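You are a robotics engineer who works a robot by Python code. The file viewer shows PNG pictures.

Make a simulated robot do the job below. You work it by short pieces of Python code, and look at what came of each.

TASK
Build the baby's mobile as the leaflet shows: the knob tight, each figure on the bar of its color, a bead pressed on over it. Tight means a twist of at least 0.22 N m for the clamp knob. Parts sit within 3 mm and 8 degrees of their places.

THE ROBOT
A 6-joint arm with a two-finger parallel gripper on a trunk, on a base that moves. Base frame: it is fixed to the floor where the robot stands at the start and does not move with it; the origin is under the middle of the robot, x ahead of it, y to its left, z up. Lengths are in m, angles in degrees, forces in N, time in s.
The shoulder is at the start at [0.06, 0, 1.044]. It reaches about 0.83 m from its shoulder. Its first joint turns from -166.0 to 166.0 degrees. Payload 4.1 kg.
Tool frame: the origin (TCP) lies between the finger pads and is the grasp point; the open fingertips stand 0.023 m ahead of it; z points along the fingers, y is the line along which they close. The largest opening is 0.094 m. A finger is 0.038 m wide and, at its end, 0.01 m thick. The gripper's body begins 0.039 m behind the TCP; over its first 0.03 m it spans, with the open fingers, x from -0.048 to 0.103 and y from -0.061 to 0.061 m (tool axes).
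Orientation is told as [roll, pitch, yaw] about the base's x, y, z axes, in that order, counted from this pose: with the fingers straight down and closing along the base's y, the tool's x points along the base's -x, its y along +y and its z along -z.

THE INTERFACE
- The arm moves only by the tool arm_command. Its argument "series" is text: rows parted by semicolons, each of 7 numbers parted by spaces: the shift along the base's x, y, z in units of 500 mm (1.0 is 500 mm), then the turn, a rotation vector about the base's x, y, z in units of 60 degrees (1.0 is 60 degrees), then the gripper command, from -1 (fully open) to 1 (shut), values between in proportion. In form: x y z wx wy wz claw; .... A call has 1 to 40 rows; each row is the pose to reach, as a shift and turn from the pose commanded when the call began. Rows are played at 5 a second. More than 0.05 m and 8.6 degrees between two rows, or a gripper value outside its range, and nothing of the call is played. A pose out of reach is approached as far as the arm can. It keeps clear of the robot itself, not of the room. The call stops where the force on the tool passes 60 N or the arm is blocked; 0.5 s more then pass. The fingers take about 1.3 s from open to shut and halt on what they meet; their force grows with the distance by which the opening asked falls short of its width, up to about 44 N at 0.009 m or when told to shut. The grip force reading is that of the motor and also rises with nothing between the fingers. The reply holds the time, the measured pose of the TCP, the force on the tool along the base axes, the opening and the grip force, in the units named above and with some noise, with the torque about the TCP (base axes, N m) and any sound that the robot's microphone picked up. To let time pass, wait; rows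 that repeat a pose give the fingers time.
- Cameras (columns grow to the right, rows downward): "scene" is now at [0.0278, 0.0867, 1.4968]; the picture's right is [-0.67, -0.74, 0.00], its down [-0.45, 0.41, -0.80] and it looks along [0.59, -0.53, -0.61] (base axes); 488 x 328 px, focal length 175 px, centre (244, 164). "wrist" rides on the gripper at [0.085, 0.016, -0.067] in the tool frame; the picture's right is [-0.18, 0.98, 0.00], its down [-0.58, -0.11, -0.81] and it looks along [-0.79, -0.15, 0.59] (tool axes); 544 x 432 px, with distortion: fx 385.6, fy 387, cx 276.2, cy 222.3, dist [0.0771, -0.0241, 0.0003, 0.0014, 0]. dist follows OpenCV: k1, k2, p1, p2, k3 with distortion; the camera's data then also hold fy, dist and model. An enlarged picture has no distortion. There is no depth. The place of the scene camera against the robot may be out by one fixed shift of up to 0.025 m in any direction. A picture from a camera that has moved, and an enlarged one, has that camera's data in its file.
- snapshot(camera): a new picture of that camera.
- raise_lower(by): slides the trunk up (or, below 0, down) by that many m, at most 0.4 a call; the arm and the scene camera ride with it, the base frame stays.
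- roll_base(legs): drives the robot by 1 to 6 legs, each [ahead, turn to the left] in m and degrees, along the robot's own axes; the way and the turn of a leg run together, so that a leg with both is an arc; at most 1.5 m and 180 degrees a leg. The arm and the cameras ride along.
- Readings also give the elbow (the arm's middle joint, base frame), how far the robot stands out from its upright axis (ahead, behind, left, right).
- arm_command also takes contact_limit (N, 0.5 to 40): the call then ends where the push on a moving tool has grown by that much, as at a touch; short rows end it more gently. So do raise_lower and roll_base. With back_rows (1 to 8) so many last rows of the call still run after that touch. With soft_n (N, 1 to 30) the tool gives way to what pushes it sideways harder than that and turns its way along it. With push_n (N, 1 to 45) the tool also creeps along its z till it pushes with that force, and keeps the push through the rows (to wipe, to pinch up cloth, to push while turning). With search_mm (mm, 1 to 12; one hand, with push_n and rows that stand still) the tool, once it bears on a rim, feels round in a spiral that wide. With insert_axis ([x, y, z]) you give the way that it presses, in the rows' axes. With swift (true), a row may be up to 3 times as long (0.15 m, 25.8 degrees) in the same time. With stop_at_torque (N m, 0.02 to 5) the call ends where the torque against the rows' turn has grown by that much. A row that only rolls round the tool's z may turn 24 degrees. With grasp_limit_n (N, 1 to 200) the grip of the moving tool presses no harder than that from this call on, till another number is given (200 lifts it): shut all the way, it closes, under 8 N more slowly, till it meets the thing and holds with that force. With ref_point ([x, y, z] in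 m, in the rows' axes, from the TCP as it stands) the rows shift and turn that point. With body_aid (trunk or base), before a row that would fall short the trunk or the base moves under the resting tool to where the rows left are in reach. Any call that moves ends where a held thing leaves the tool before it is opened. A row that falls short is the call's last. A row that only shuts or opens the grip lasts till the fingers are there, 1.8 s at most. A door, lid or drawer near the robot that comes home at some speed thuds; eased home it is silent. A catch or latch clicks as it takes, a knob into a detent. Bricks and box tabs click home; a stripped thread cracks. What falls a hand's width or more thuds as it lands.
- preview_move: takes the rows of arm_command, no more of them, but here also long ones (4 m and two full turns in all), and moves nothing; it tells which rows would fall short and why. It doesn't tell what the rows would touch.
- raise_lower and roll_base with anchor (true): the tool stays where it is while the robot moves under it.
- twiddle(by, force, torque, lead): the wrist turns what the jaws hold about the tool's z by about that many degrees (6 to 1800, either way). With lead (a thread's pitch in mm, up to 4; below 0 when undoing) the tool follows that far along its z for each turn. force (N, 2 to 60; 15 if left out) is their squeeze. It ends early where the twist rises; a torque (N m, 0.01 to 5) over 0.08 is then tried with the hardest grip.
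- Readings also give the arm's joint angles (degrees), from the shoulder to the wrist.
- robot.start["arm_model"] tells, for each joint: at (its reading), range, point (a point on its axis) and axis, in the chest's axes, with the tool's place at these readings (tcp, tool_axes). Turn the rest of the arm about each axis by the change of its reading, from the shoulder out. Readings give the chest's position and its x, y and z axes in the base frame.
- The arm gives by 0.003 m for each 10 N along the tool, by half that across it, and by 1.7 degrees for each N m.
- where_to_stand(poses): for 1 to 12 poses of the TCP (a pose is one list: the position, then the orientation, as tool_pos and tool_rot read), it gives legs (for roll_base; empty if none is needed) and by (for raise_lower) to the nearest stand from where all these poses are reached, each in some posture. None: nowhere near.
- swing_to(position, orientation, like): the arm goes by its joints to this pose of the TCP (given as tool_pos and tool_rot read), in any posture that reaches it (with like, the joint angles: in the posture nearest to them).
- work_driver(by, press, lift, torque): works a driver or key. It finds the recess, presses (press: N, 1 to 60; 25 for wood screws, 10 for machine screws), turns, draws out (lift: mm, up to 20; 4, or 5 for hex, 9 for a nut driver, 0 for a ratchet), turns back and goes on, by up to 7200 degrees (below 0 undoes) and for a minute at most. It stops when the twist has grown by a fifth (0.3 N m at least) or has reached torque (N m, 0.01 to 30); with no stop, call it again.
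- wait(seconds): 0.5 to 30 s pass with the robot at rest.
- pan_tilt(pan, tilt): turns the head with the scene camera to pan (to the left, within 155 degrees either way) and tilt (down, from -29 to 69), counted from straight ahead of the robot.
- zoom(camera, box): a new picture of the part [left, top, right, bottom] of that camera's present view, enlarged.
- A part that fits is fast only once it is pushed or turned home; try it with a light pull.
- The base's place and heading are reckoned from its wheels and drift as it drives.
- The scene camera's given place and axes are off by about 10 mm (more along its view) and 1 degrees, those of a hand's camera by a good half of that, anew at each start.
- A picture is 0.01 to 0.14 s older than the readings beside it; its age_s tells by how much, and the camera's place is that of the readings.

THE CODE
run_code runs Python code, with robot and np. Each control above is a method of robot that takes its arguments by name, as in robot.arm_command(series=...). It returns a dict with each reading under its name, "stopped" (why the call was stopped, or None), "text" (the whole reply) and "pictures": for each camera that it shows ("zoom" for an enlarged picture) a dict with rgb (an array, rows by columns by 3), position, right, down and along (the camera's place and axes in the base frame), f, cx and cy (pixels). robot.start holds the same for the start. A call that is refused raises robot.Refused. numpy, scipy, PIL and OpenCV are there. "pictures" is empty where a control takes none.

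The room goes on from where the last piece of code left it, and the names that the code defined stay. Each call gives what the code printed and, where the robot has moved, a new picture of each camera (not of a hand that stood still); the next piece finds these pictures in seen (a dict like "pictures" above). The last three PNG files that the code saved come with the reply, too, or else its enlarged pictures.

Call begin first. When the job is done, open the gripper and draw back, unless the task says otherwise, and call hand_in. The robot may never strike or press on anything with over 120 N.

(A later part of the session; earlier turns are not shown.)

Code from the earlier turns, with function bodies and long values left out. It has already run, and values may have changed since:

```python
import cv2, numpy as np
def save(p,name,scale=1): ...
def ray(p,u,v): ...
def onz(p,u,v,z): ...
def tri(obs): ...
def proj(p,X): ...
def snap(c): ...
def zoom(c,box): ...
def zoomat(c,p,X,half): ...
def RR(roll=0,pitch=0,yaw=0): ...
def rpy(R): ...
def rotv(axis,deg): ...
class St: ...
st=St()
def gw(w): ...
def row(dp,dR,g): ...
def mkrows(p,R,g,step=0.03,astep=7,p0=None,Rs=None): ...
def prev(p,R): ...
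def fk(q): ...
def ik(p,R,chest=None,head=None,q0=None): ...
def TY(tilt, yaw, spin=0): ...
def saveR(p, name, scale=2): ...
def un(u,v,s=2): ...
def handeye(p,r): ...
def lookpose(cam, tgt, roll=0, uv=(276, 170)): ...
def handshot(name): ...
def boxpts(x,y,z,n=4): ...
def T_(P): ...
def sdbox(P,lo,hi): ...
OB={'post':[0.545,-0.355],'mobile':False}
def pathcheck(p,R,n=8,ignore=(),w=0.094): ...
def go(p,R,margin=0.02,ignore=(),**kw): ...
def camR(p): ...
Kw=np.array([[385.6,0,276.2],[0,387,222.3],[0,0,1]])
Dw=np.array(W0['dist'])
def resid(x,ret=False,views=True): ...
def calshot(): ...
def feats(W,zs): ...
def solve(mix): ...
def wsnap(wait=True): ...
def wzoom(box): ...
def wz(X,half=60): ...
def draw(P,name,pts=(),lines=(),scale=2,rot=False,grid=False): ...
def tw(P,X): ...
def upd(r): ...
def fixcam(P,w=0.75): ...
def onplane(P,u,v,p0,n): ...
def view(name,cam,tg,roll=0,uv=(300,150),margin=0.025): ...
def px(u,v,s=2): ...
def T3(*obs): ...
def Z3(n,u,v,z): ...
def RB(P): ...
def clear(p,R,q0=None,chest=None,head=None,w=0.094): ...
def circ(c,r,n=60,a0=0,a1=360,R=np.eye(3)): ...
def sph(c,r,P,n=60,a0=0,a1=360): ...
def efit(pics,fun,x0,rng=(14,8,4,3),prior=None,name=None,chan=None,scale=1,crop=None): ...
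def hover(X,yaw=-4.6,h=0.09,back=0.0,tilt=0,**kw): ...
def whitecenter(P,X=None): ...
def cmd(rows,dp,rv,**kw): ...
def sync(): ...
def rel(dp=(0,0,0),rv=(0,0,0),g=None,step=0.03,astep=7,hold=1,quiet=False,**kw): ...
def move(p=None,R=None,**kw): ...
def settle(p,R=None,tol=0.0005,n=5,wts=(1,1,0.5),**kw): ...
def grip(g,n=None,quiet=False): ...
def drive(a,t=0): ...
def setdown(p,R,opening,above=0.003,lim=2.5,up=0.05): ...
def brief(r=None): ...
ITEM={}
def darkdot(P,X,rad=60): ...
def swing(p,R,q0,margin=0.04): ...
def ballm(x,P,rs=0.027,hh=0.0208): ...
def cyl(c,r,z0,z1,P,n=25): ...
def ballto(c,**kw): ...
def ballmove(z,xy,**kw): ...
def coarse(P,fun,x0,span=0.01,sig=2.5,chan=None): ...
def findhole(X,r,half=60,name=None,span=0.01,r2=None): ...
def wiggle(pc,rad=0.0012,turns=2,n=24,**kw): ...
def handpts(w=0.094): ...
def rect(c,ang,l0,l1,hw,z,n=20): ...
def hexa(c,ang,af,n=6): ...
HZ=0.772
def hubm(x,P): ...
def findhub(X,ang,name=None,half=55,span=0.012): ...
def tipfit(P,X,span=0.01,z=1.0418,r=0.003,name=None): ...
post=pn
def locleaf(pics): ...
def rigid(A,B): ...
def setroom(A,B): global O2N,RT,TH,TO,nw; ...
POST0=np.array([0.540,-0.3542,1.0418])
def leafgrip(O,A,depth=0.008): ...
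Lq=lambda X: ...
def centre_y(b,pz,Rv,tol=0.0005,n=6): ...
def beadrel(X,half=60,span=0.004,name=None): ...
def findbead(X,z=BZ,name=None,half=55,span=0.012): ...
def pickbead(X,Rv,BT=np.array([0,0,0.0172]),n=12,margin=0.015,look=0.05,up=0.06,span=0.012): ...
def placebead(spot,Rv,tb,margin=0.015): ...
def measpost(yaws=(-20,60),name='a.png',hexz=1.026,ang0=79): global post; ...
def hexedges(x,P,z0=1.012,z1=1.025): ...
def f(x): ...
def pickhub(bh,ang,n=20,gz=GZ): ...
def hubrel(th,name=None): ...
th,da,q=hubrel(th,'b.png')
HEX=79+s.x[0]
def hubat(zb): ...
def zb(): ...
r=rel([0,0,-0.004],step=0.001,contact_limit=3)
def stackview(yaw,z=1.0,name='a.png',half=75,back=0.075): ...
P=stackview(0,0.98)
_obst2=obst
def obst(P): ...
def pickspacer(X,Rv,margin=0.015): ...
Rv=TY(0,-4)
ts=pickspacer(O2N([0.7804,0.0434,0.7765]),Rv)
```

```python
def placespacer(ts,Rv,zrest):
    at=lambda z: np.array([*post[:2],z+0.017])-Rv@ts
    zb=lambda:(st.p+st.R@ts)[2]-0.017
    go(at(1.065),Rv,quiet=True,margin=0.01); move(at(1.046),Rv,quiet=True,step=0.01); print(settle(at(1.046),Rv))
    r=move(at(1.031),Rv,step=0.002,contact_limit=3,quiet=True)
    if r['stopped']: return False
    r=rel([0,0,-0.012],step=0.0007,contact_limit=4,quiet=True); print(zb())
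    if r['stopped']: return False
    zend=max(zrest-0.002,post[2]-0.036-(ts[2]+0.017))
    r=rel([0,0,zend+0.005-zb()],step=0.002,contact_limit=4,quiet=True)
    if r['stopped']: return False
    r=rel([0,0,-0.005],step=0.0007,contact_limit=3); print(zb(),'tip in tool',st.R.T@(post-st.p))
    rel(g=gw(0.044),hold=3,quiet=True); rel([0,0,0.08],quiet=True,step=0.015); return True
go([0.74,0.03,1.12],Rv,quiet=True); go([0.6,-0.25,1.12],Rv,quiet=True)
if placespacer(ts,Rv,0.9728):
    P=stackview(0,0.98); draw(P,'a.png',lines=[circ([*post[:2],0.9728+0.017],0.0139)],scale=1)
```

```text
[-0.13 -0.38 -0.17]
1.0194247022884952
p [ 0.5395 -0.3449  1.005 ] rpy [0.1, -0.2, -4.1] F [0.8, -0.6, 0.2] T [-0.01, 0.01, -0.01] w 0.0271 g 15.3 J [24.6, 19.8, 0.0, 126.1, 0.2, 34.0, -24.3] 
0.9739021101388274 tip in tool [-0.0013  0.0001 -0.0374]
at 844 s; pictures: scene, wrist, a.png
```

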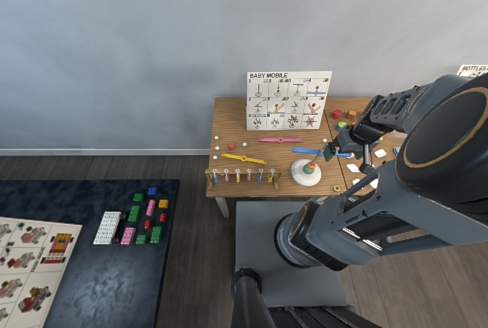

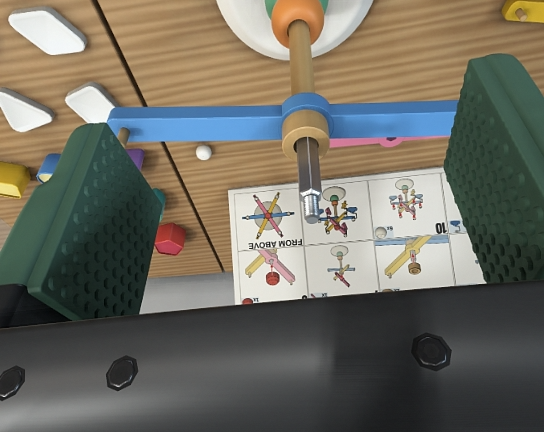

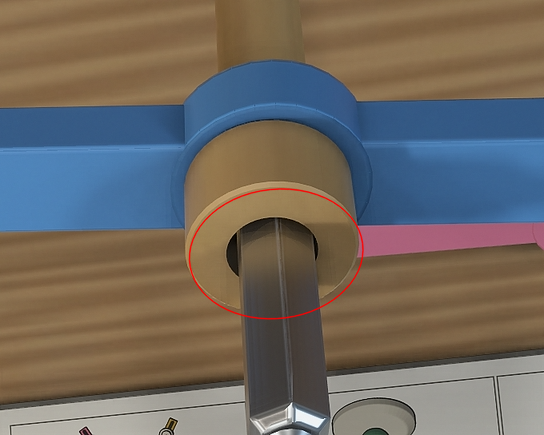

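```python
def placebar(th,da,ang,zrest):
    Rb=TY(0,ang-da); at=lambda z: np.array([*post[:2],z+0.0125])-Rb@th
    zb=lambda:(st.p+st.R@th)[2]-0.0125
    go(at(1.07),Rb,quiet=True,margin=0.01); move(at(1.046),Rb,quiet=True,step=0.01); print(settle(at(1.046),Rb))
    r=move(at(1.031),Rb,step=0.002,contact_limit=3,quiet=True)
    if r['stopped']: return False
    wsnap(); X=st.p+st.R@th; draw(wz(X,50),'b.png',pts=[post,X],scale=1)
    if zrest<1.01:
        r=rel([0,0,-0.012],step=0.0007,contact_limit=4,quiet=True); print(zb())
        if r['stopped']: return False
        r=rel([0,0,zrest+0.003-zb()],step=0.002,contact_limit=4,quiet=True)
        if r['stopped']: return False
    r=rel([0,0,zrest-0.003-zb()],step=0.0007,contact_limit=4); print('rests at',zb())
    if abs(zb()-zrest)>0.003: return False
    rel(g=gw(0.05),hold=3,quiet=True); rel([0,0,0.07],quiet=True,step=0.015); return True
yh=O2N([0.6456,-0.048,HZ]); Rv=TY(0,73.7)
go([0.62,-0.12,1.12],Rv,quiet=True,g=gw(0.048)); go(yh+[0,0,0.08]+Rv[:,0]*0.03,Rv,quiet=True,margin=0.015)
yh,ang,dims,q=findhub(yh,73.7,'a.png'); print(yh,ang,dims,q); assert q>0.85
th=pickhub(yh,ang); print(th); th,da,q=hubrel(th,'a.png'); print(th,da,q); assert q>0.7 and abs(da)<2
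go([*st.p[:2],1.11],st.R,quiet=True); go([0.6,-0.22,1.11],TY(0,HEX-120),quiet=True)
if placebar(th,da,HEX-120,0.9893):
    OB['bars'].append((HEX+60,0.9893))
    P=stackview(20,1.0); draw(P,'c.png',lines=[circ([*post[:2],0.9893+0.012],0.017)],scale=1)
```

```text
[ 0.6408 -0.0347  0.772 ] 74.49 [0.0171 0.0125] 0.99
[-0.44  0.69 -0.69]
[-0.0005  0.0004  0.0135]
[0.0002 0.0001 0.0135] -0.95 0.77
[-0.7   0.76 -0.09]
1.0202551327243927
p [ 0.5416 -0.3452  1.0139] rpy [-0.2, -0.1, -38.1] F [1.2, 0.3, 0.8] T [-0.01, -0.03, -0.02] w 0.034 g 18.5 J [24.3, 18.7, 0.0, 125.6, -0.4, 35.6, 10.4] STOP stopped in row 8: the force on the tool changed by as much as was asked; the commanded pos
rests at 0.9879037602769414
at 887 s; pictures: scene, wrist, a.png, b.png, c.png
```

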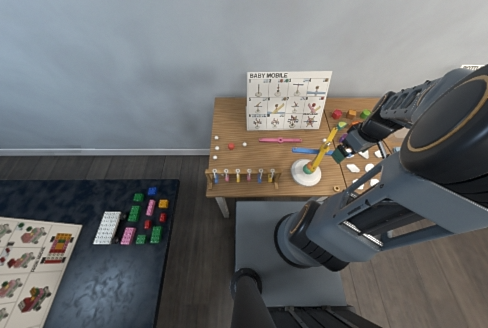

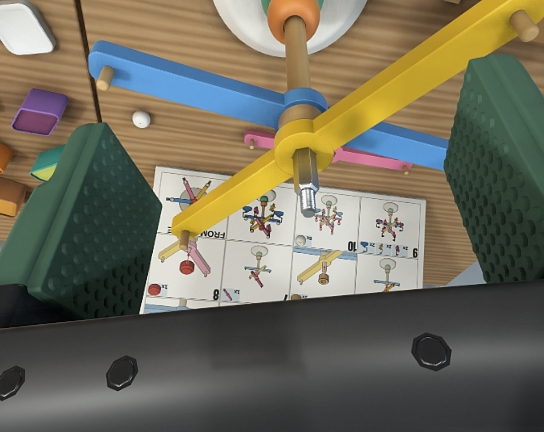

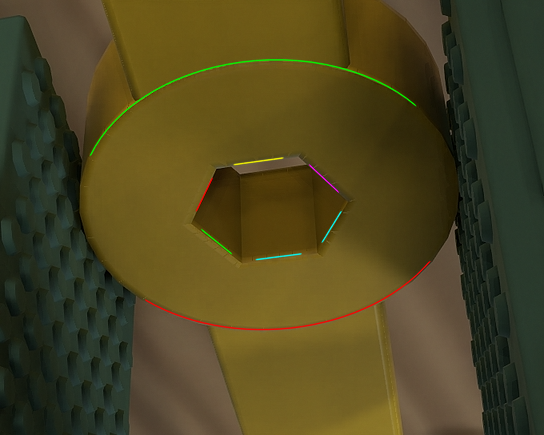

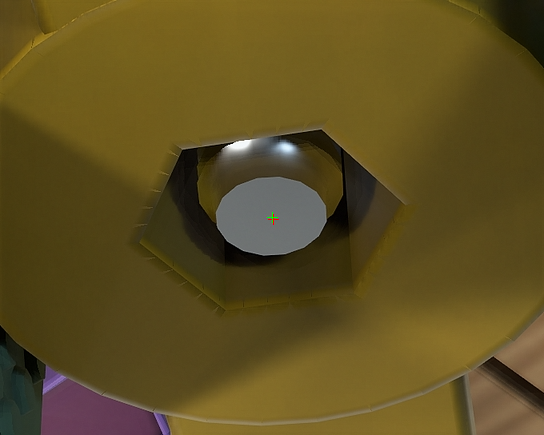

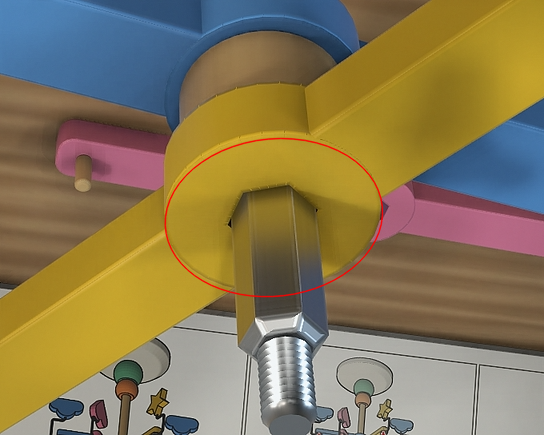

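```python
Rv=TY(0,-4); s2=ITEM['sp2']+[0.004,0.006,0]
go([0.43,-0.47,1.10],Rv,quiet=True,g=gw(0.042),hold=3); go([0.43,-0.472,0.86],Rv,quiet=True,margin=0.015,step=0.02)
ts=pickspacer(s2,Rv,margin=0.012)
go([0.435,-0.472,1.10],Rv,quiet=True,margin=0.012,step=0.02)
if placespacer(ts,Rv,1.0003):
    P=stackview(20,1.01); draw(P,'c.png',lines=[circ([*post[:2],1.0003+0.0165],0.0139)],scale=1)
```

```text
[ 0.4447 -0.4736  0.7765] 0.00741 1.0
[-0.77 -0.22  0.22]
[ 0.0007 -0.0003  0.0142] [ 0.0006 -0.      0.0145] 0.007416989175682347 1.0 0.027
[0.02 0.16 0.37]
1.0187975812666996
p [ 0.5413 -0.3445  1.0308] rpy [0.1, -0.1, -4.1] F [1.0, 0.2, 1.2] T [-0.02, 0.0, -0.02] w 0.027 g 14.9 J [24.4, 16.1, 0.0, 125.3, 0.2, 38.5, -24.1] STOP stopped in row 9: the force on the tool changed by as much as was asked; the commanded pos
0.999320490175266 tip in tool [ 0.0005 -0.0005 -0.0116]
at 923 s; pictures: scene, wrist, a.png, b.png, c.png
```

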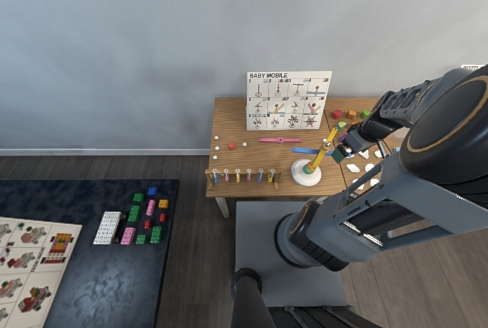

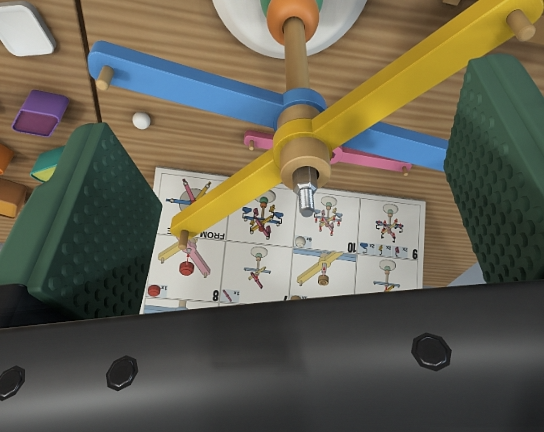

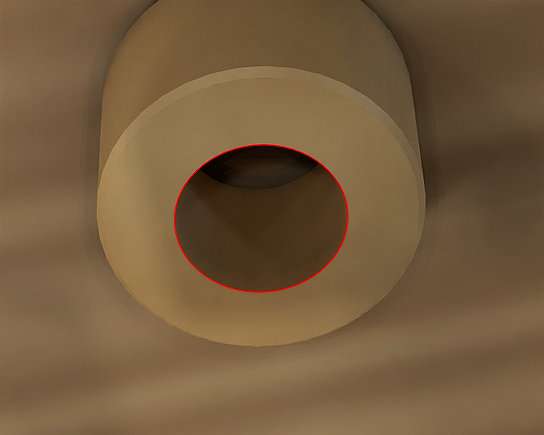

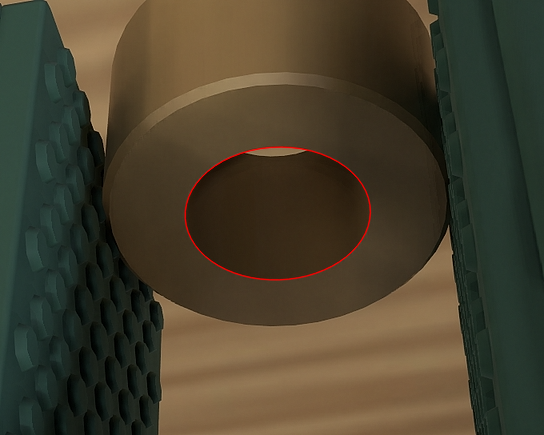

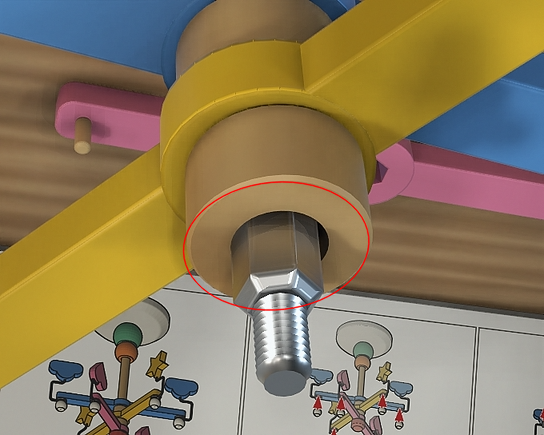

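```python
ph=ITEM['pink'][0]+[0.001,0.003,0]; Rv=TY(0,86)
go([0.72,-0.26,1.12],Rv,quiet=True,g=gw(0.048)); go(ph+[0,0,0.08]+Rv[:,0]*0.03,Rv,quiet=True,margin=0.015)
ph,ang,dims,q=findhub(ph,86,'a.png'); print(ph,ang,dims,q); assert q>0.85
th=pickhub(ph,ang); print(th); th,da,q=hubrel(th,'a.png'); print(th,da,q); assert q>0.7 and abs(da)<2
go([*st.p[:2],1.11],st.R,quiet=True); go([0.6,-0.3,1.11],TY(0,HEX-60),quiet=True)
if placebar(th,da,HEX-60,1.016):
    OB['bars']=[(HEX,0.960),(HEX+60,0.988),(HEX+120,1.016)]
    P=stackview(-10,1.02); draw(P,'c.png',lines=[circ([*post[:2],1.028],0.017)],scale=1)
```

```text
[ 0.7446 -0.2478  0.772 ] 85.72 [0.017  0.0124] 0.98
[-0.08 -0.11  0.69]
[ 0.0002 -0.      0.0117]
[ 0.0002 -0.      0.0118] 0.84 0.87
[-0.09 -0.34 -0.34]
p [ 0.5414 -0.3443  1.0402] rpy [0.1, 0.2, 20.5] F [-0.7, 1.0, -0.2] T [-0.01, -0.01, 0.0] w 0.0337 g 17.2 J [24.3, 15.0, 0.0, 124.8, -0.1, 40.3, -48.4] STOP stopped in row 27: the force on the tool changed by as much as was asked; the commanded po
rests at 1.0159186854336026
at 956 s; pictures: scene, wrist, a.png, b.png, c.png
```

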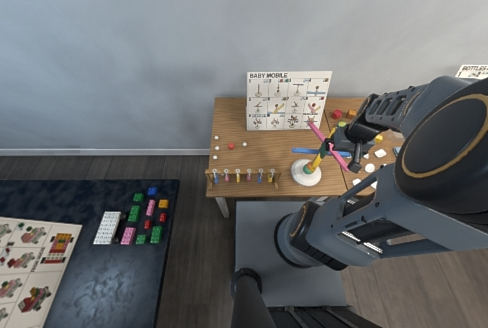

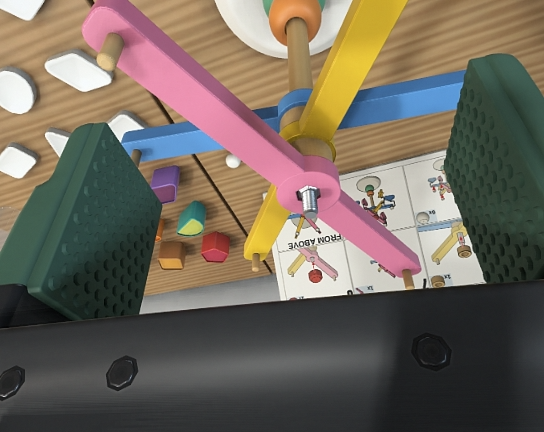

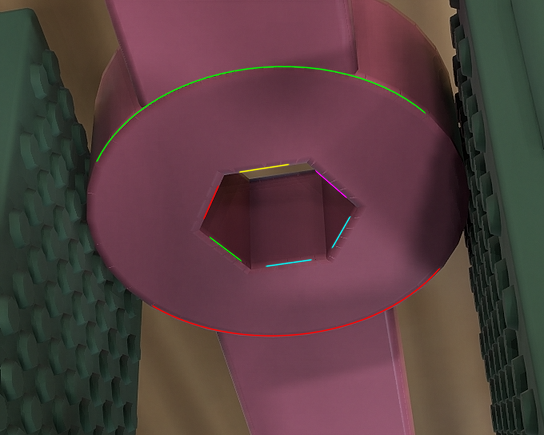

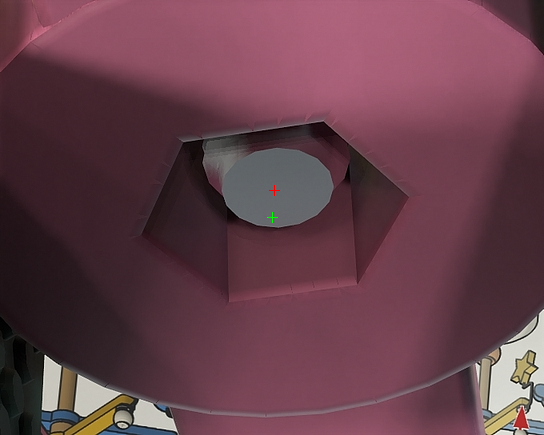

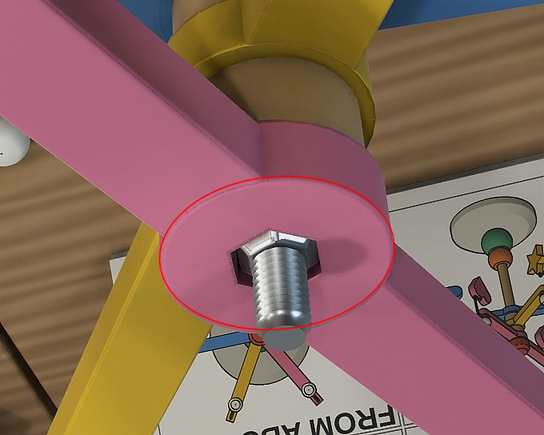

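```python
Rv=TY(0,-4); kn=O2N(ITEM['knob'])
go([0.70,-0.05,1.12],Rv,quiet=True,g=gw(0.052)); go(kn+[-0.02,0,0.055],Rv,quiet=True)
wsnap(); P=wz(kn,70); k2=onz(P,*darkdot(P,kn,90),0.7837); print(k2,k2-kn); draw(P,'a.png',pts=[k2],scale=1); kn=k2
assert np.linalg.norm(k2-O2N(ITEM['knob']))<0.008
move(kn+[0,0,0.03],Rv,quiet=True); move(kn+[0,0,0.003],Rv,quiet=True,step=0.01); print(settle(kn+[0,0,0.003],Rv,tol=0.0004))
grip(1,20); tk=st.R.T@(kn-st.p); rel([0,0,0.07],quiet=True)
wsnap(); X=st.p+st.R@tk; P=wz(X,90); tk2=P['tR'].T@(onz(P,*darkdot(P,X),X[2])-P['tp']); print(tk,tk2); tk=tk2
go([0.70,-0.05,1.13],Rv,quiet=True)
Rk=TY(0,100); atk=lambda z,Rk: np.array([*post[:2],z+0.0242])-Rk@tk
go(atk(1.08,Rk),Rk,quiet=True); move(atk(1.047,Rk),Rk,quiet=True,step=0.01); print(settle(atk(1.047,Rk),Rk,tol=0.0004))
zk=lambda:(st.p+st.R@tk)[2]-0.0242
r=rel([0,0,-0.012],step=0.0005,contact_limit=3); print(zk(), (st.p+st.R@tk-post)[:2])
```

```text
[0.7207 0.0282 0.7837] [-0.0018  0.0001  0.    ]
[ 0.44 -0.3   0.53]
p [0.7203 0.0286 0.7871] rpy [0.2, -0.1, -4.1] F [-0.8, -0.6, 0.9] T [-0.01, 0.04, 0.03] w 0.0348 g 20.7 J [-25.9, 73.1, 0.0, 70.8, 0.3, 36.0, 26.1] 
   >> mean force: [-0.16, 0.02, 0.2]
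[-0.0004 -0.0004  0.0034] [-0.0005 -0.0001  0.0034]
[ 0.25 -0.15  0.17]
p [ 0.5414 -0.3458  1.0676] rpy [0.1, 0.3, 100.0] F [-0.4, 0.8, 0.8] T [-0.02, -0.02, -0.01] w 0.0348 g 20.7 J [24.4, 11.3, 0.0, 123.8, -0.4, 44.7, -127.7] STOP stopped in row 16: the force on the tool changed by as much as was asked; the commanded po
1.0399915445293069 [ 0.0007 -0.0004]
at 983 s; pictures: scene, wrist, a.png
```

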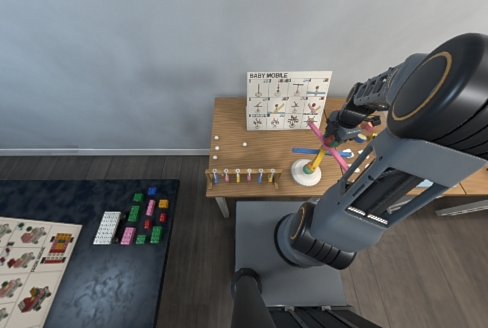

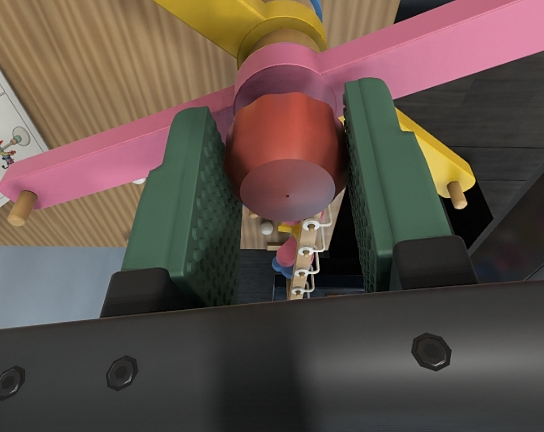

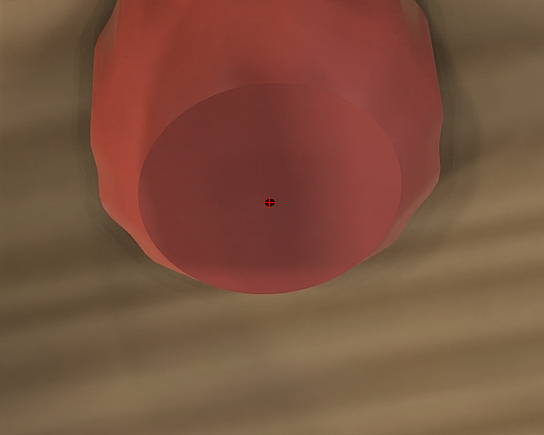

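```python
z0=zk()
rows=[row([0,0,0],[0,0,0],st.grip)]*3+[row([0,0,0],[0,0,-8*(i+1)],st.grip) for i in range(36)]
r=upd(robot.arm_command(series='; '.join(rows),push_n=4,stop_at_torque=0.15)); sync(); brief(); print(z0,zk(),(st.p+st.R@tk-post)[:2])
r=upd(robot.wait(seconds=0.6)); brief()
```

```text
p [ 0.5417 -0.345   1.0596] rpy [0.0, 0.4, 172.1] F [1.0, 3.7, 2.9] T [-0.01, 0.04, 0.01] w 0.0348 g 21.8 J [24.6, 12.3, 0.0, 124.3, 0.2, 43.2, 159.6] 
1.0399915445293069 1.031969170245892 [0.0006 0.0002]
p [ 0.5417 -0.345   1.0596] rpy [0.0, 0.4, 172.1] F [-0.1, 4.2, 3.2] T [0.0, 0.02, 0.05] w 0.0348 g 21.2 J [24.6, 12.3, 0.0, 124.3, 0.2, 43.2, 159.6] 
   >> mean force: [0.2, 4.1, 2.69]
at 992 s; pictures: scene, wrist
```

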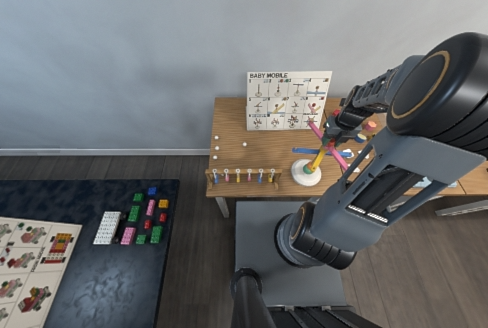

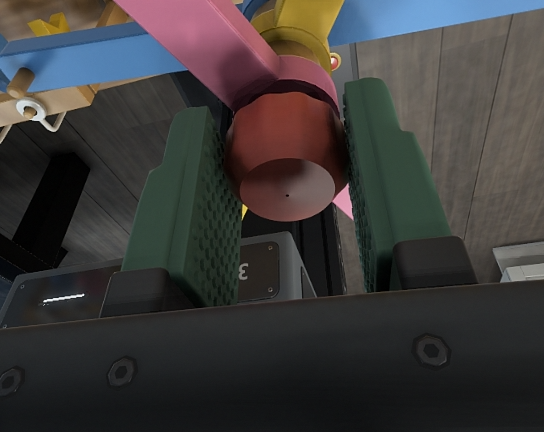

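```python
def meanF(t=0.8):
    r=upd(robot.wait(seconds=t)); l=[x for x in r['text'].split('\n') if x.startswith('mean force')][0]; return np.array(eval(l.split(':')[1]))
rel([0,0.0006,0.0006],quiet=True); print(meanF(),zk())
r=rel([0,0,0.003],step=0.0003,contact_limit=3); print(meanF(),zk())
```

```text
[0.13 4.09 2.59] 1.0319531525615806
p [ 0.5418 -0.3451  1.0595] rpy [-0.1, 0.4, 172.1] F [0.1, 3.7, 0.0] T [0.02, 0.03, 0.01] w 0.0348 g 21.9 J [24.6, 12.3, 0.0, 124.3, 0.2, 43.2, 159.6] STOP stopped in row 6: the force on the tool changed by as much as was asked; the commanded pos
[0.19 3.94 0.1 ] 1.0318871075552685
at 996 s; pictures: scene, wrist
```

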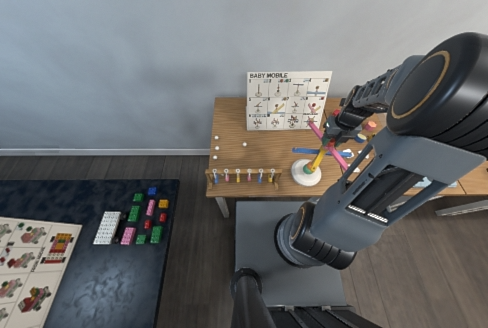

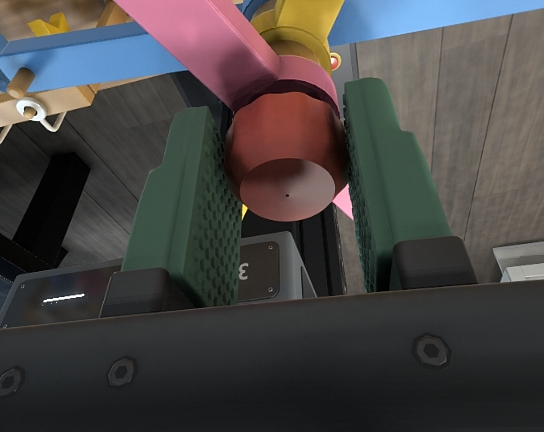

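```python
rel([0,0.0012,0],quiet=True); print(meanF(),zk(),st.p)
r=rel([0,0,0.003],step=0.0003,contact_limit=3,quiet=True); print(meanF(),zk())
```

```text
[ 0.08  1.04 -0.16] 1.0319262542717664 [ 0.5418 -0.3449  1.0595]
p [ 0.5412 -0.3445  1.0588] rpy [0.0, 0.4, 172.1] F [3.3, -0.6, -2.1] T [-0.01, 0.02, -0.02] w 0.0348 g 21.2 J [24.5, 12.1, 0.0, 124.5, 0.1, 43.0, 159.7] STOP stopped in row 5: the force on the tool changed by as much as was asked; the commanded pos
[ 2.41 -1.75 -0.56] 1.030931888734559
at 999 s; pictures: scene, wrist
```

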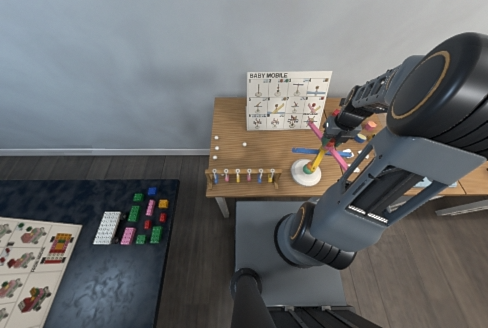

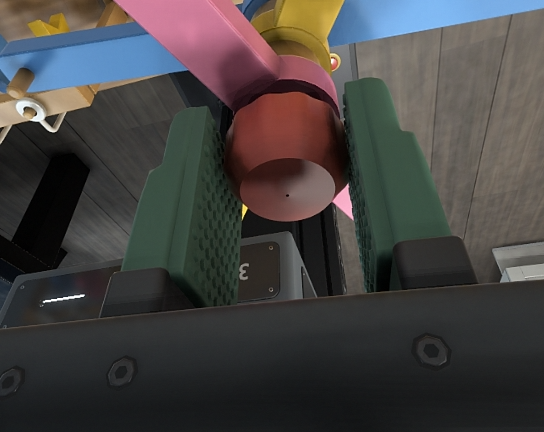

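```python
rel(g=gw(0.046),hold=3,quiet=True); rel(rv=[0,0,150],astep=8,quiet=True); print(settle([*post[:2],1.0592],TY(0,-38),tol=0.0004))
r=upd(robot.twiddle(by=1500,force=15,torque=0.07,lead=1.25)); sync(); brief(); print(r['time_s'],zk())
```

```text
[ 0.23  0.07 -0.38]
p [ 0.5412 -0.3447  1.0565] rpy [0.1, -0.1, -178.6] F [-0.4, -0.3, 0.0] T [-0.01, -0.02, 0.01] w 0.0542 g 0.1 J [24.4, 12.7, 0.0, 124.2, -0.1, 43.2, 150.6] 
   >> mean force: [-0.11, -0.15, 0.0]
   >> fingers rolled: 1040.0
   >> strokes: 7
1074.2 1.0289111936428845
at 1074 s; pictures: scene, wrist
```

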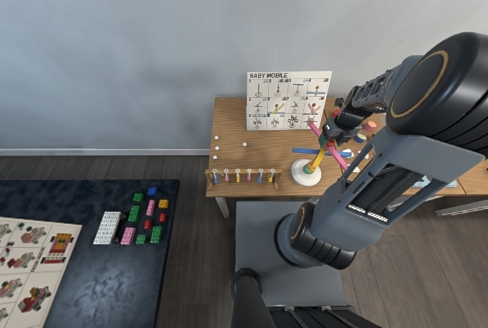

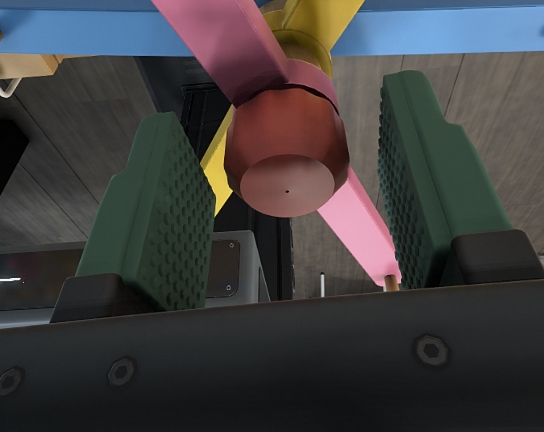

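```python
print(r['stopped']); print([l for l in r['text'].split('\n')][-5:])
rel(rv=[0,0,200],astep=8,quiet=True); wsnap(); X=np.array([*post[:2],1.0524]); P=wz(X,70); kd=onz(P,*darkdot(P,X),1.0524); print(kd,post)
print(settle([*post[:2],1.0562],TY(0,21),tol=0.0004))
def meanT(n=6):
    return np.mean([upd(robot.wait(seconds=0.5))['wrist_torque'] for i in range(n)],0)
T0=meanT(); print('zero',T0)
grip(1,40); print(meanT(3)-T0)
for i in range(25):
    r=rel(rv=[0,0,-3],astep=0.5,quiet=True,stop_at_torque=0.12); T=meanT(2)-T0
    print(round(rpy(st.R)[2],1),T.round(3),st.r['contact_force'],[l for l in r['text'].split('\n') if 'sound' in l or 'heard' in l])
    if T[2]>0.17: break
```

```text
None
['chest position: [0.163, -0.1716, 1.1577]', 'chest axes: [[0.998, -0.0638, 0.0], [0.0638, 0.998, 0.0], [0.0, 0.0, 1.0]]', 'head pan, tilt: [-0.1, 62.1]', 'fingers rolled: 1040.0', 'strokes: 7']
[ 0.5403 -0.3451  1.0524] [ 0.5407 -0.3449  1.0424]
[-0.12  0.35 -0.27]
zero [ 0.      0.0017 -0.01  ]
p [ 0.5407 -0.3453  1.0565] rpy [0.0, 0.2, 21.0] F [-0.3, 0.5, -0.1] T [0.05, 0.02, -0.03] w 0.0344 g 43.8 J [24.4, 12.7, 0.0, 124.3, -0.2, 43.1, -48.9] 
   >> mean force: [0.07, 0.23, -0.03]
[-0.0033  0.005  -0.03  ]
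18.2 [0.015 0.013 0.045] [-0.2, -0.1, 2.8] []
15.3 [ 0.01  -0.002  0.01 ] [3.3, 0.7, 0.7] []
12.4 [0.02  0.023 0.015] [-0.2, 0.0, 0.5] []
9.1 [0.015 0.018 0.03 ] [3.2, 0.4, 0.3] []
6.1 [-0.01  -0.027  0.035] [1.0, 0.2, -0.2] []
3.4 [ 0.015 -0.022  0.02 ] [1.0, 3.3, -0.3] []
0.3 [-0.005 -0.012  0.055] [1.4, 1.7, 0.4] []
-2.9 [-0.005  0.008 -0.01 ] [-1.2, -1.0, -0.2] []
-5.8 [0.015 0.003 0.06 ] [0.1, 0.7, -0.1] []
-9.1 [ 0.01  -0.007  0.025] [-0.7, 0.8, -0.9] []
-11.5 [-0.005 -0.027  0.045] [0.0, 0.3, -1.3] []
-14.8 [-0.025 -0.037  0.03 ] [-0.6, 0.4, -3.5] []
-17.6 [-0.01  -0.002  0.025] [-0.6, 0.3, 0.8] []
-20.8 [ 0.025 -0.022  0.05 ] [2.1, 2.0, -1.2] []
-24.0 [-0.045 -0.027  0.035] [-1.8, 0.6, -0.5] []
-26.7 [ 0.    -0.037  0.03 ] [-0.4, 1.3, -4.7] []
-29.7 [ 0.005 -0.012  0.04 ] [-1.1, 0.5, 0.9] []
-32.8 [-0.015 -0.037  0.03 ] [1.3, 2.6, 0.6] []
-35.7 [ 0.025 -0.002  0.015] [-0.5, -1.0, 0.1] []
-38.8 [0.005 0.003 0.045] [0.1, 1.0, 0.2] []
-42.1 [0.015 0.008 0.065] [2.5, 0.3, -0.7] []
-44.7 [0.015 0.013 0.03 ] [-0.8, -0.4, 0.2] []
-47.7 [-0.02   0.018  0.025] [3.8, 0.4, -0.4] []
-50.9 [ 0.005 -0.012  0.065] [-0.4, -0.8, -0.3] []
-53.8 [ 0.005 -0.057  0.035] [2.1, 0.1, -1.8] []
at 1150 s; pictures: scene, wrist, 1188_zoom.png
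```

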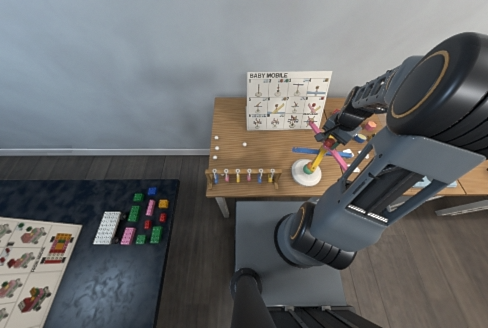

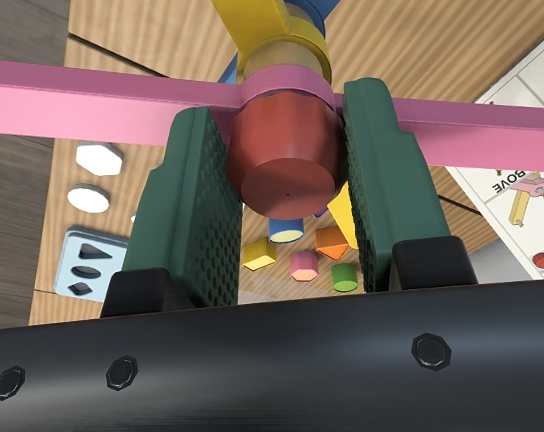

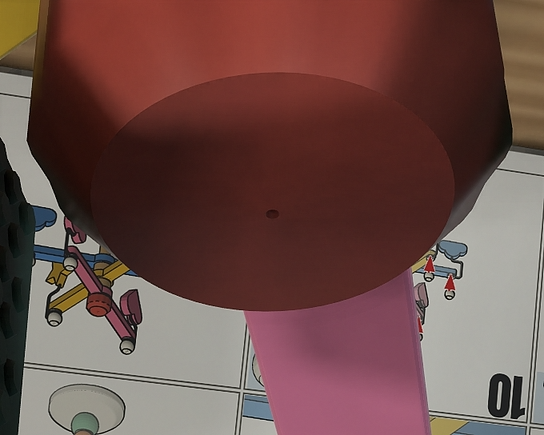

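```python
def sounds(r): return [l for l in r['text'].split('\n') if any(k in l.lower() for k in('sound','heard','click','crack','thud'))]
done=False
for stroke in range(3):
    while st.r['joint angles'][6]<135:
        r=rel([0,0,-0.0001],rv=[0,0,-28],astep=1.5,quiet=True,stop_at_torque=0.1); T=meanT(2)-T0
        print(round(rpy(st.R)[2],1),T.round(3),st.r['contact_force'],sounds(r),st.p[2].round(4))
        if T[2]>0.1 or r['stopped']: done=True; break
    if done: break
    rel(g=gw(0.05),hold=3,quiet=True); rel(rv=[0,0,250],astep=8,quiet=True); print(settle([*post[:2],1.0558],TY(0,rpy(st.R)[2]),tol=0.0004)); grip(1,40,quiet=True)
wsnap(); draw(wz([*post[:2],1.03],80),'a.png',scale=1)
```

```text
-81.8 [ 0.    -0.012  0.03 ] [0.0, 0.4, -0.9] [] 1.0565
-110.1 [0.01  0.028 0.015] [1.8, -0.3, -0.1] [] 1.0561
-137.8 [ 0.01  -0.002  0.04 ] [-1.0, 0.8, -0.5] [] 1.0566
-165.6 [-0.025  0.003  0.115] [0.0, 0.0, -0.3] [] 1.0563
at 1175 s; pictures: scene, wrist, a.png
```

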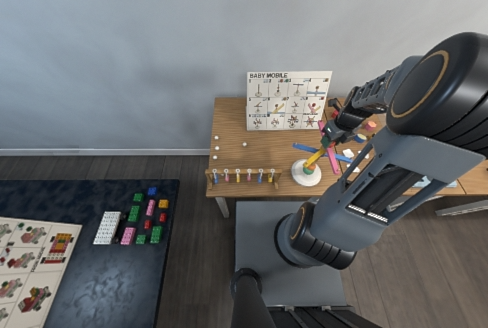

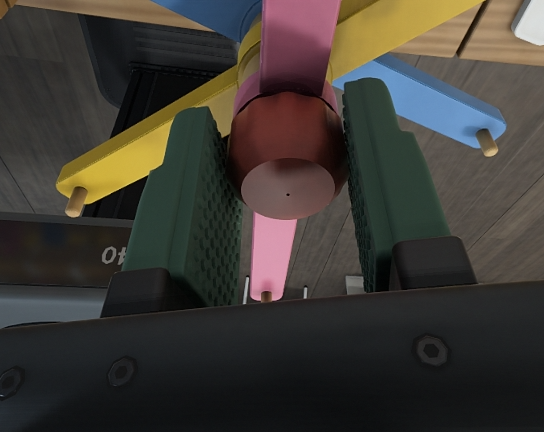

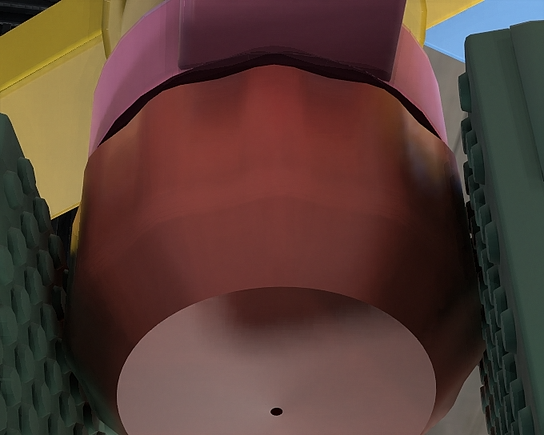

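```python
def barang(guess,z=1.0,col='y'):
    W=fixcam(snap('wrist')); a=W['rgb'].astype(float); hsv=cv2.cvtColor(np.ascontiguousarray(W['rgb']),cv2.COLOR_RGB2HSV).astype(float)
    m=(hsv[...,0]>18)&(hsv[...,0]<32)&(hsv[...,1]>165)&(hsv[...,2]>60); v,u=np.nonzero(m)
    n=cv2.undistortPoints(np.c_[u,v].astype(float)[:,None],Kw,Dw).reshape(-1,2); d=np.c_[n,np.ones(len(n))]@np.array([W['right'],W['down'],W['along']])
    X=W['position']+d*((z-W['position'][2])/d[:,2])[:,None]-post; rr=np.hypot(X[:,0],X[:,1]); an=(np.degrees(np.arctan2(X[:,1],X[:,0]))-guess+90)%180-90
    k=(rr>0.05)&(rr<0.1)&(abs(an)<25); return round(guess+float(np.median(an[k])),1),int(k.sum())
rel(g=gw(0.05),hold=3,quiet=True); rel(rv=[0,0,190],astep=8,quiet=True)
wsnap(); X=np.array([*post[:2],1.0522]); P=wz(X,70); kd=onz(P,*darkdot(P,X),1.0522); print(kd,post,barang(125))
print(settle([*post[:2],1.0558],TY(0,25),tol=0.0004)); T0=meanT(8); print(T0); grip(1,200,quiet=True)
r=upd(robot.arm_command(series='; '.join([row([0,0,0],[0,0,0],1)]*10),push_n=20)); sync(); brief(); print(barang(125))
def rot0(deg,**kw):
    n=max(1,int(abs(deg)/0.5)); rows=[row([0,0,0],[0,0,deg*(i+1)/n],1) for i in range(n)]; rows+=[rows[-1]]
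    return upd(robot.arm_command(series='; '.join(rows),**kw))
for i in range(14):
    r=rot0(-2); T=meanT(3)-T0
    print(round(rpy(st.R)[2],1),T.round(3),st.r['contact_force'],sounds(r),barang(125))
    if T[2]>0.25 or sounds(r): break
```

```text
[ 0.5392 -0.3447  1.0522] [ 0.5407 -0.3449  1.0424] (121.4, 7886)
[-0.74  0.58  0.67]
[ 0.0075 -0.0037  0.0138]
p [ 0.5422 -0.345   1.0559] rpy [-0.2, 0.2, 25.1] F [-0.7, 3.9, 20.3] T [0.08, 0.07, 0.08] w 0.0346 g 43.6 J [24.3, 13.0, 0.0, 124.3, -0.4, 42.7, -52.7] 
   >> mean force: [-1.02, 3.81, 18.54]
(122.0, 9154)
23.2 [0.039 0.064 0.07 ] [-1.1, 2.8, 17.1] [] (121.4, 8128)
20.9 [0.059 0.1   0.08 ] [-1.0, 1.7, 16.6] [] (120.9, 7111)
19.3 [ 0.092 -0.036  0.063] [0.8, 1.6, 16.6] [] (120.6, 6346)
17.1 [0.099 0.017 0.053] [0.6, 4.0, 16.8] [] (120.3, 5669)
15.0 [0.079 0.09  0.093] [-0.7, 3.7, 17.5] [] (119.9, 4980)
13.3 [0.093 0.004 0.1  ] [0.5, 0.7, 17.1] [] (119.6, 4518)
11.2 [0.062 0.097 0.086] [-0.6, 4.1, 17.2] [] (119.4, 3874)
9.0 [0.109 0.097 0.096] [-2.4, 3.1, 17.5] [] (119.0, 3257)
7.0 [ 0.049 -0.033  0.083] [-0.5, 0.4, 16.7] [] (118.7, 2752)
5.3 [0.039 0.097 0.096] [-1.1, 1.2, 17.1] [] (118.0, 2260)
3.3 [0.102 0.077 0.106] [1.4, 5.0, 18.7] [] (117.3, 1750)
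1.2 [0.079 0.057 0.13 ] [1.1, -0.3, 17.0] [] (116.9, 1173)
-0.9 [0.072 0.047 0.09 ] [1.2, 1.5, 17.3] [] (116.6, 699)
-3.0 [0.062 0.084 0.116] [-1.2, 1.0, 15.5] [] (116.5, 273)
at 1230 s; pictures: scene, wrist, 1296_zoom.png
```

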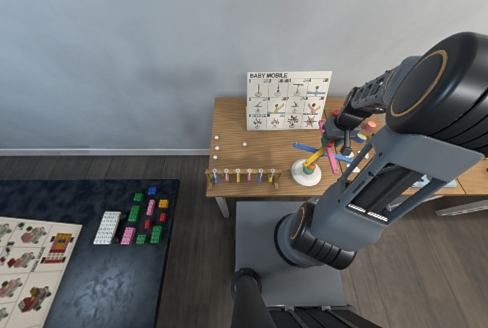

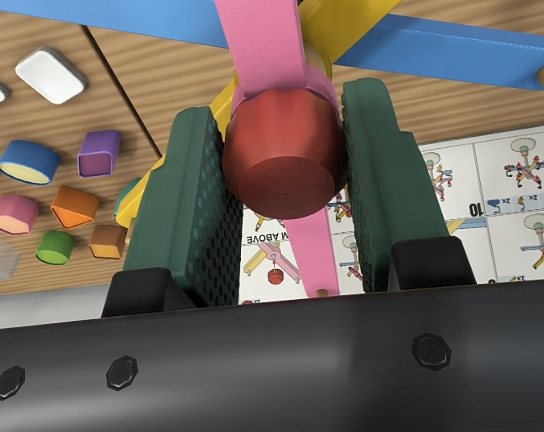

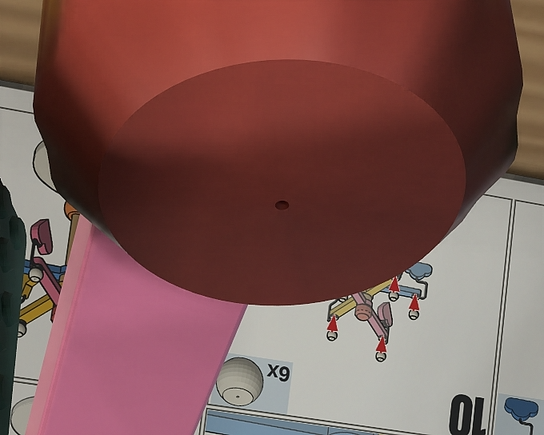

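```python
S=snap('scene')
def blueang():
    Z=zoom('scene',[285,132,325,159]); hsv=cv2.cvtColor(np.ascontiguousarray(Z['rgb']),cv2.COLOR_RGB2HSV).astype(float)
    m=(hsv[...,0]>98)&(hsv[...,0]<115)&(hsv[...,1]>110)&(hsv[...,2]>70); v,u=np.nonzero(m); k=u<u.min()+40
    X=onz(Z,u[k].mean(),v[k].mean(),0.967); return X[:2].round(4),Z
b0,Z=blueang(); save(Z,'a.png'); print(b0)
for i in range(18):
    if st.r['joint angles'][6]>150: break
    r=rot0(-8); T=meanT(3)-T0; b,Z=blueang()
    print(round(rpy(st.R)[2],1),T.round(3),st.r['contact_force'],sounds(r),'turned',np.degrees((b-b0)[0]/0.112).round(1))
    if T[2]>0.27 or sounds(r) or abs((b-b0)[0])>0.008: break
save(Z,'b.png')
```

```text
[ 0.5872 -0.2391]
-10.9 [0.126 0.004 0.136] [-2.4, 0.6, 16.7] [] turned 0.2
-18.5 [0.089 0.1   0.136] [-1.7, 1.9, 15.2] [] turned 0.1
-26.5 [ 0.079 -0.136  0.14 ] [-2.0, 0.8, 14.1] [] turned 0.2
-34.7 [0.066 0.147 0.116] [-4.2, -2.0, 17.3] [] turned 0.3
-42.7 [0.012 0.104 0.136] [-4.5, -2.9, 14.3] [] turned 0.4
-50.5 [-0.098  0.167  0.17 ] [-1.3, -0.9, 16.9] [] turned 0.4
-58.8 [-0.108  0.117  0.17 ] [-1.3, -1.4, 15.1] [] turned 0.5
-66.8 [-0.114  0.06   0.193] [-3.2, -1.6, 15.1] [] turned 0.7
-74.5 [0.056 0.137 0.193] [-0.7, -2.5, 11.3] [] turned 0.9
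-82.5 [0.033 0.057 0.236] [-3.6, -2.1, 15.0] [] turned 1.0
-90.6 [0.056 0.1   0.196] [-1.2, -1.7, 14.8] [] turned 1.2
-98.7 [0.012 0.094 0.243] [-3.0, -2.1, 14.8] [] turned 1.6
-106.4 [ 0.022 -0.03   0.266] [-6.2, -2.5, 14.9] [] turned 2.0
-114.4 [0.009 0.04  0.266] [-3.6, 0.1, 16.5] [] turned 3.2
-122.1 [0.006 0.09  0.463] [-3.3, -0.3, 12.7] [] turned 3.9
at 1305 s; pictures: scene, wrist, a.png, b.png
```

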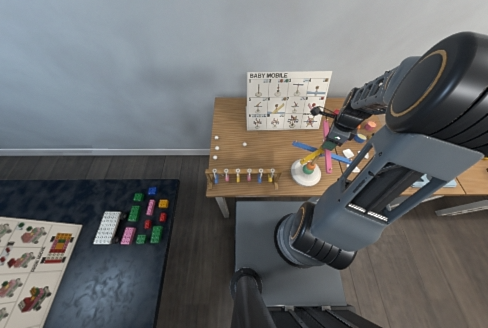

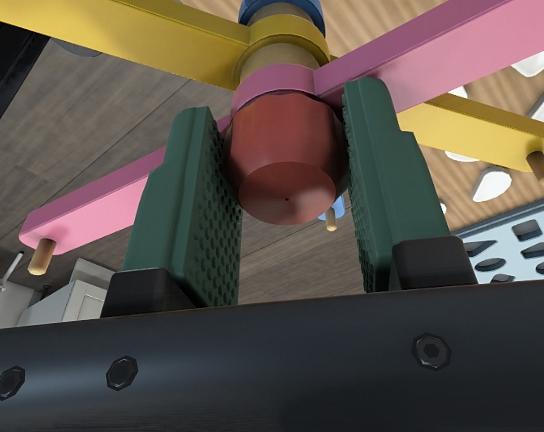

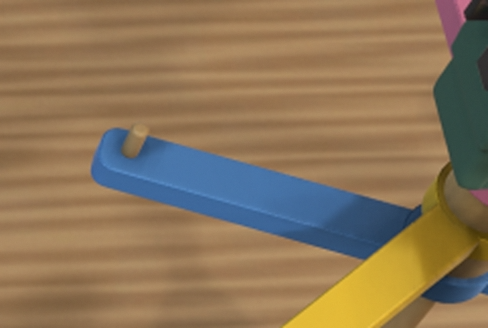

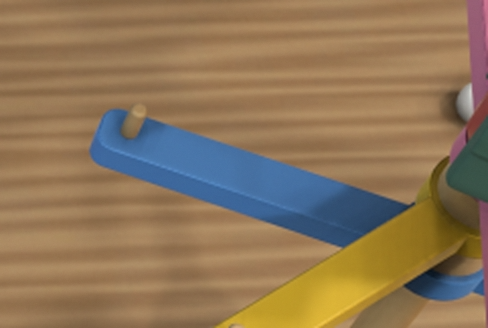

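```python
print(st.p, 'fingertip z',(st.p+st.R@[0,0,0.023])[2], meanT(4)-T0)
wsnap(); draw(wzoom([200,30,420,205]),'a.png')
S=snap('scene'); draw(zoomat('scene',S,[*post[:2],1.04],16),'b.png',scale=1)
```

```text
[ 0.5394 -0.345   1.0526] fingertip z 1.029644429163752 [0.0175 0.0887 0.4437]
at 1307 s; pictures: scene, wrist, a.png, b.png
```

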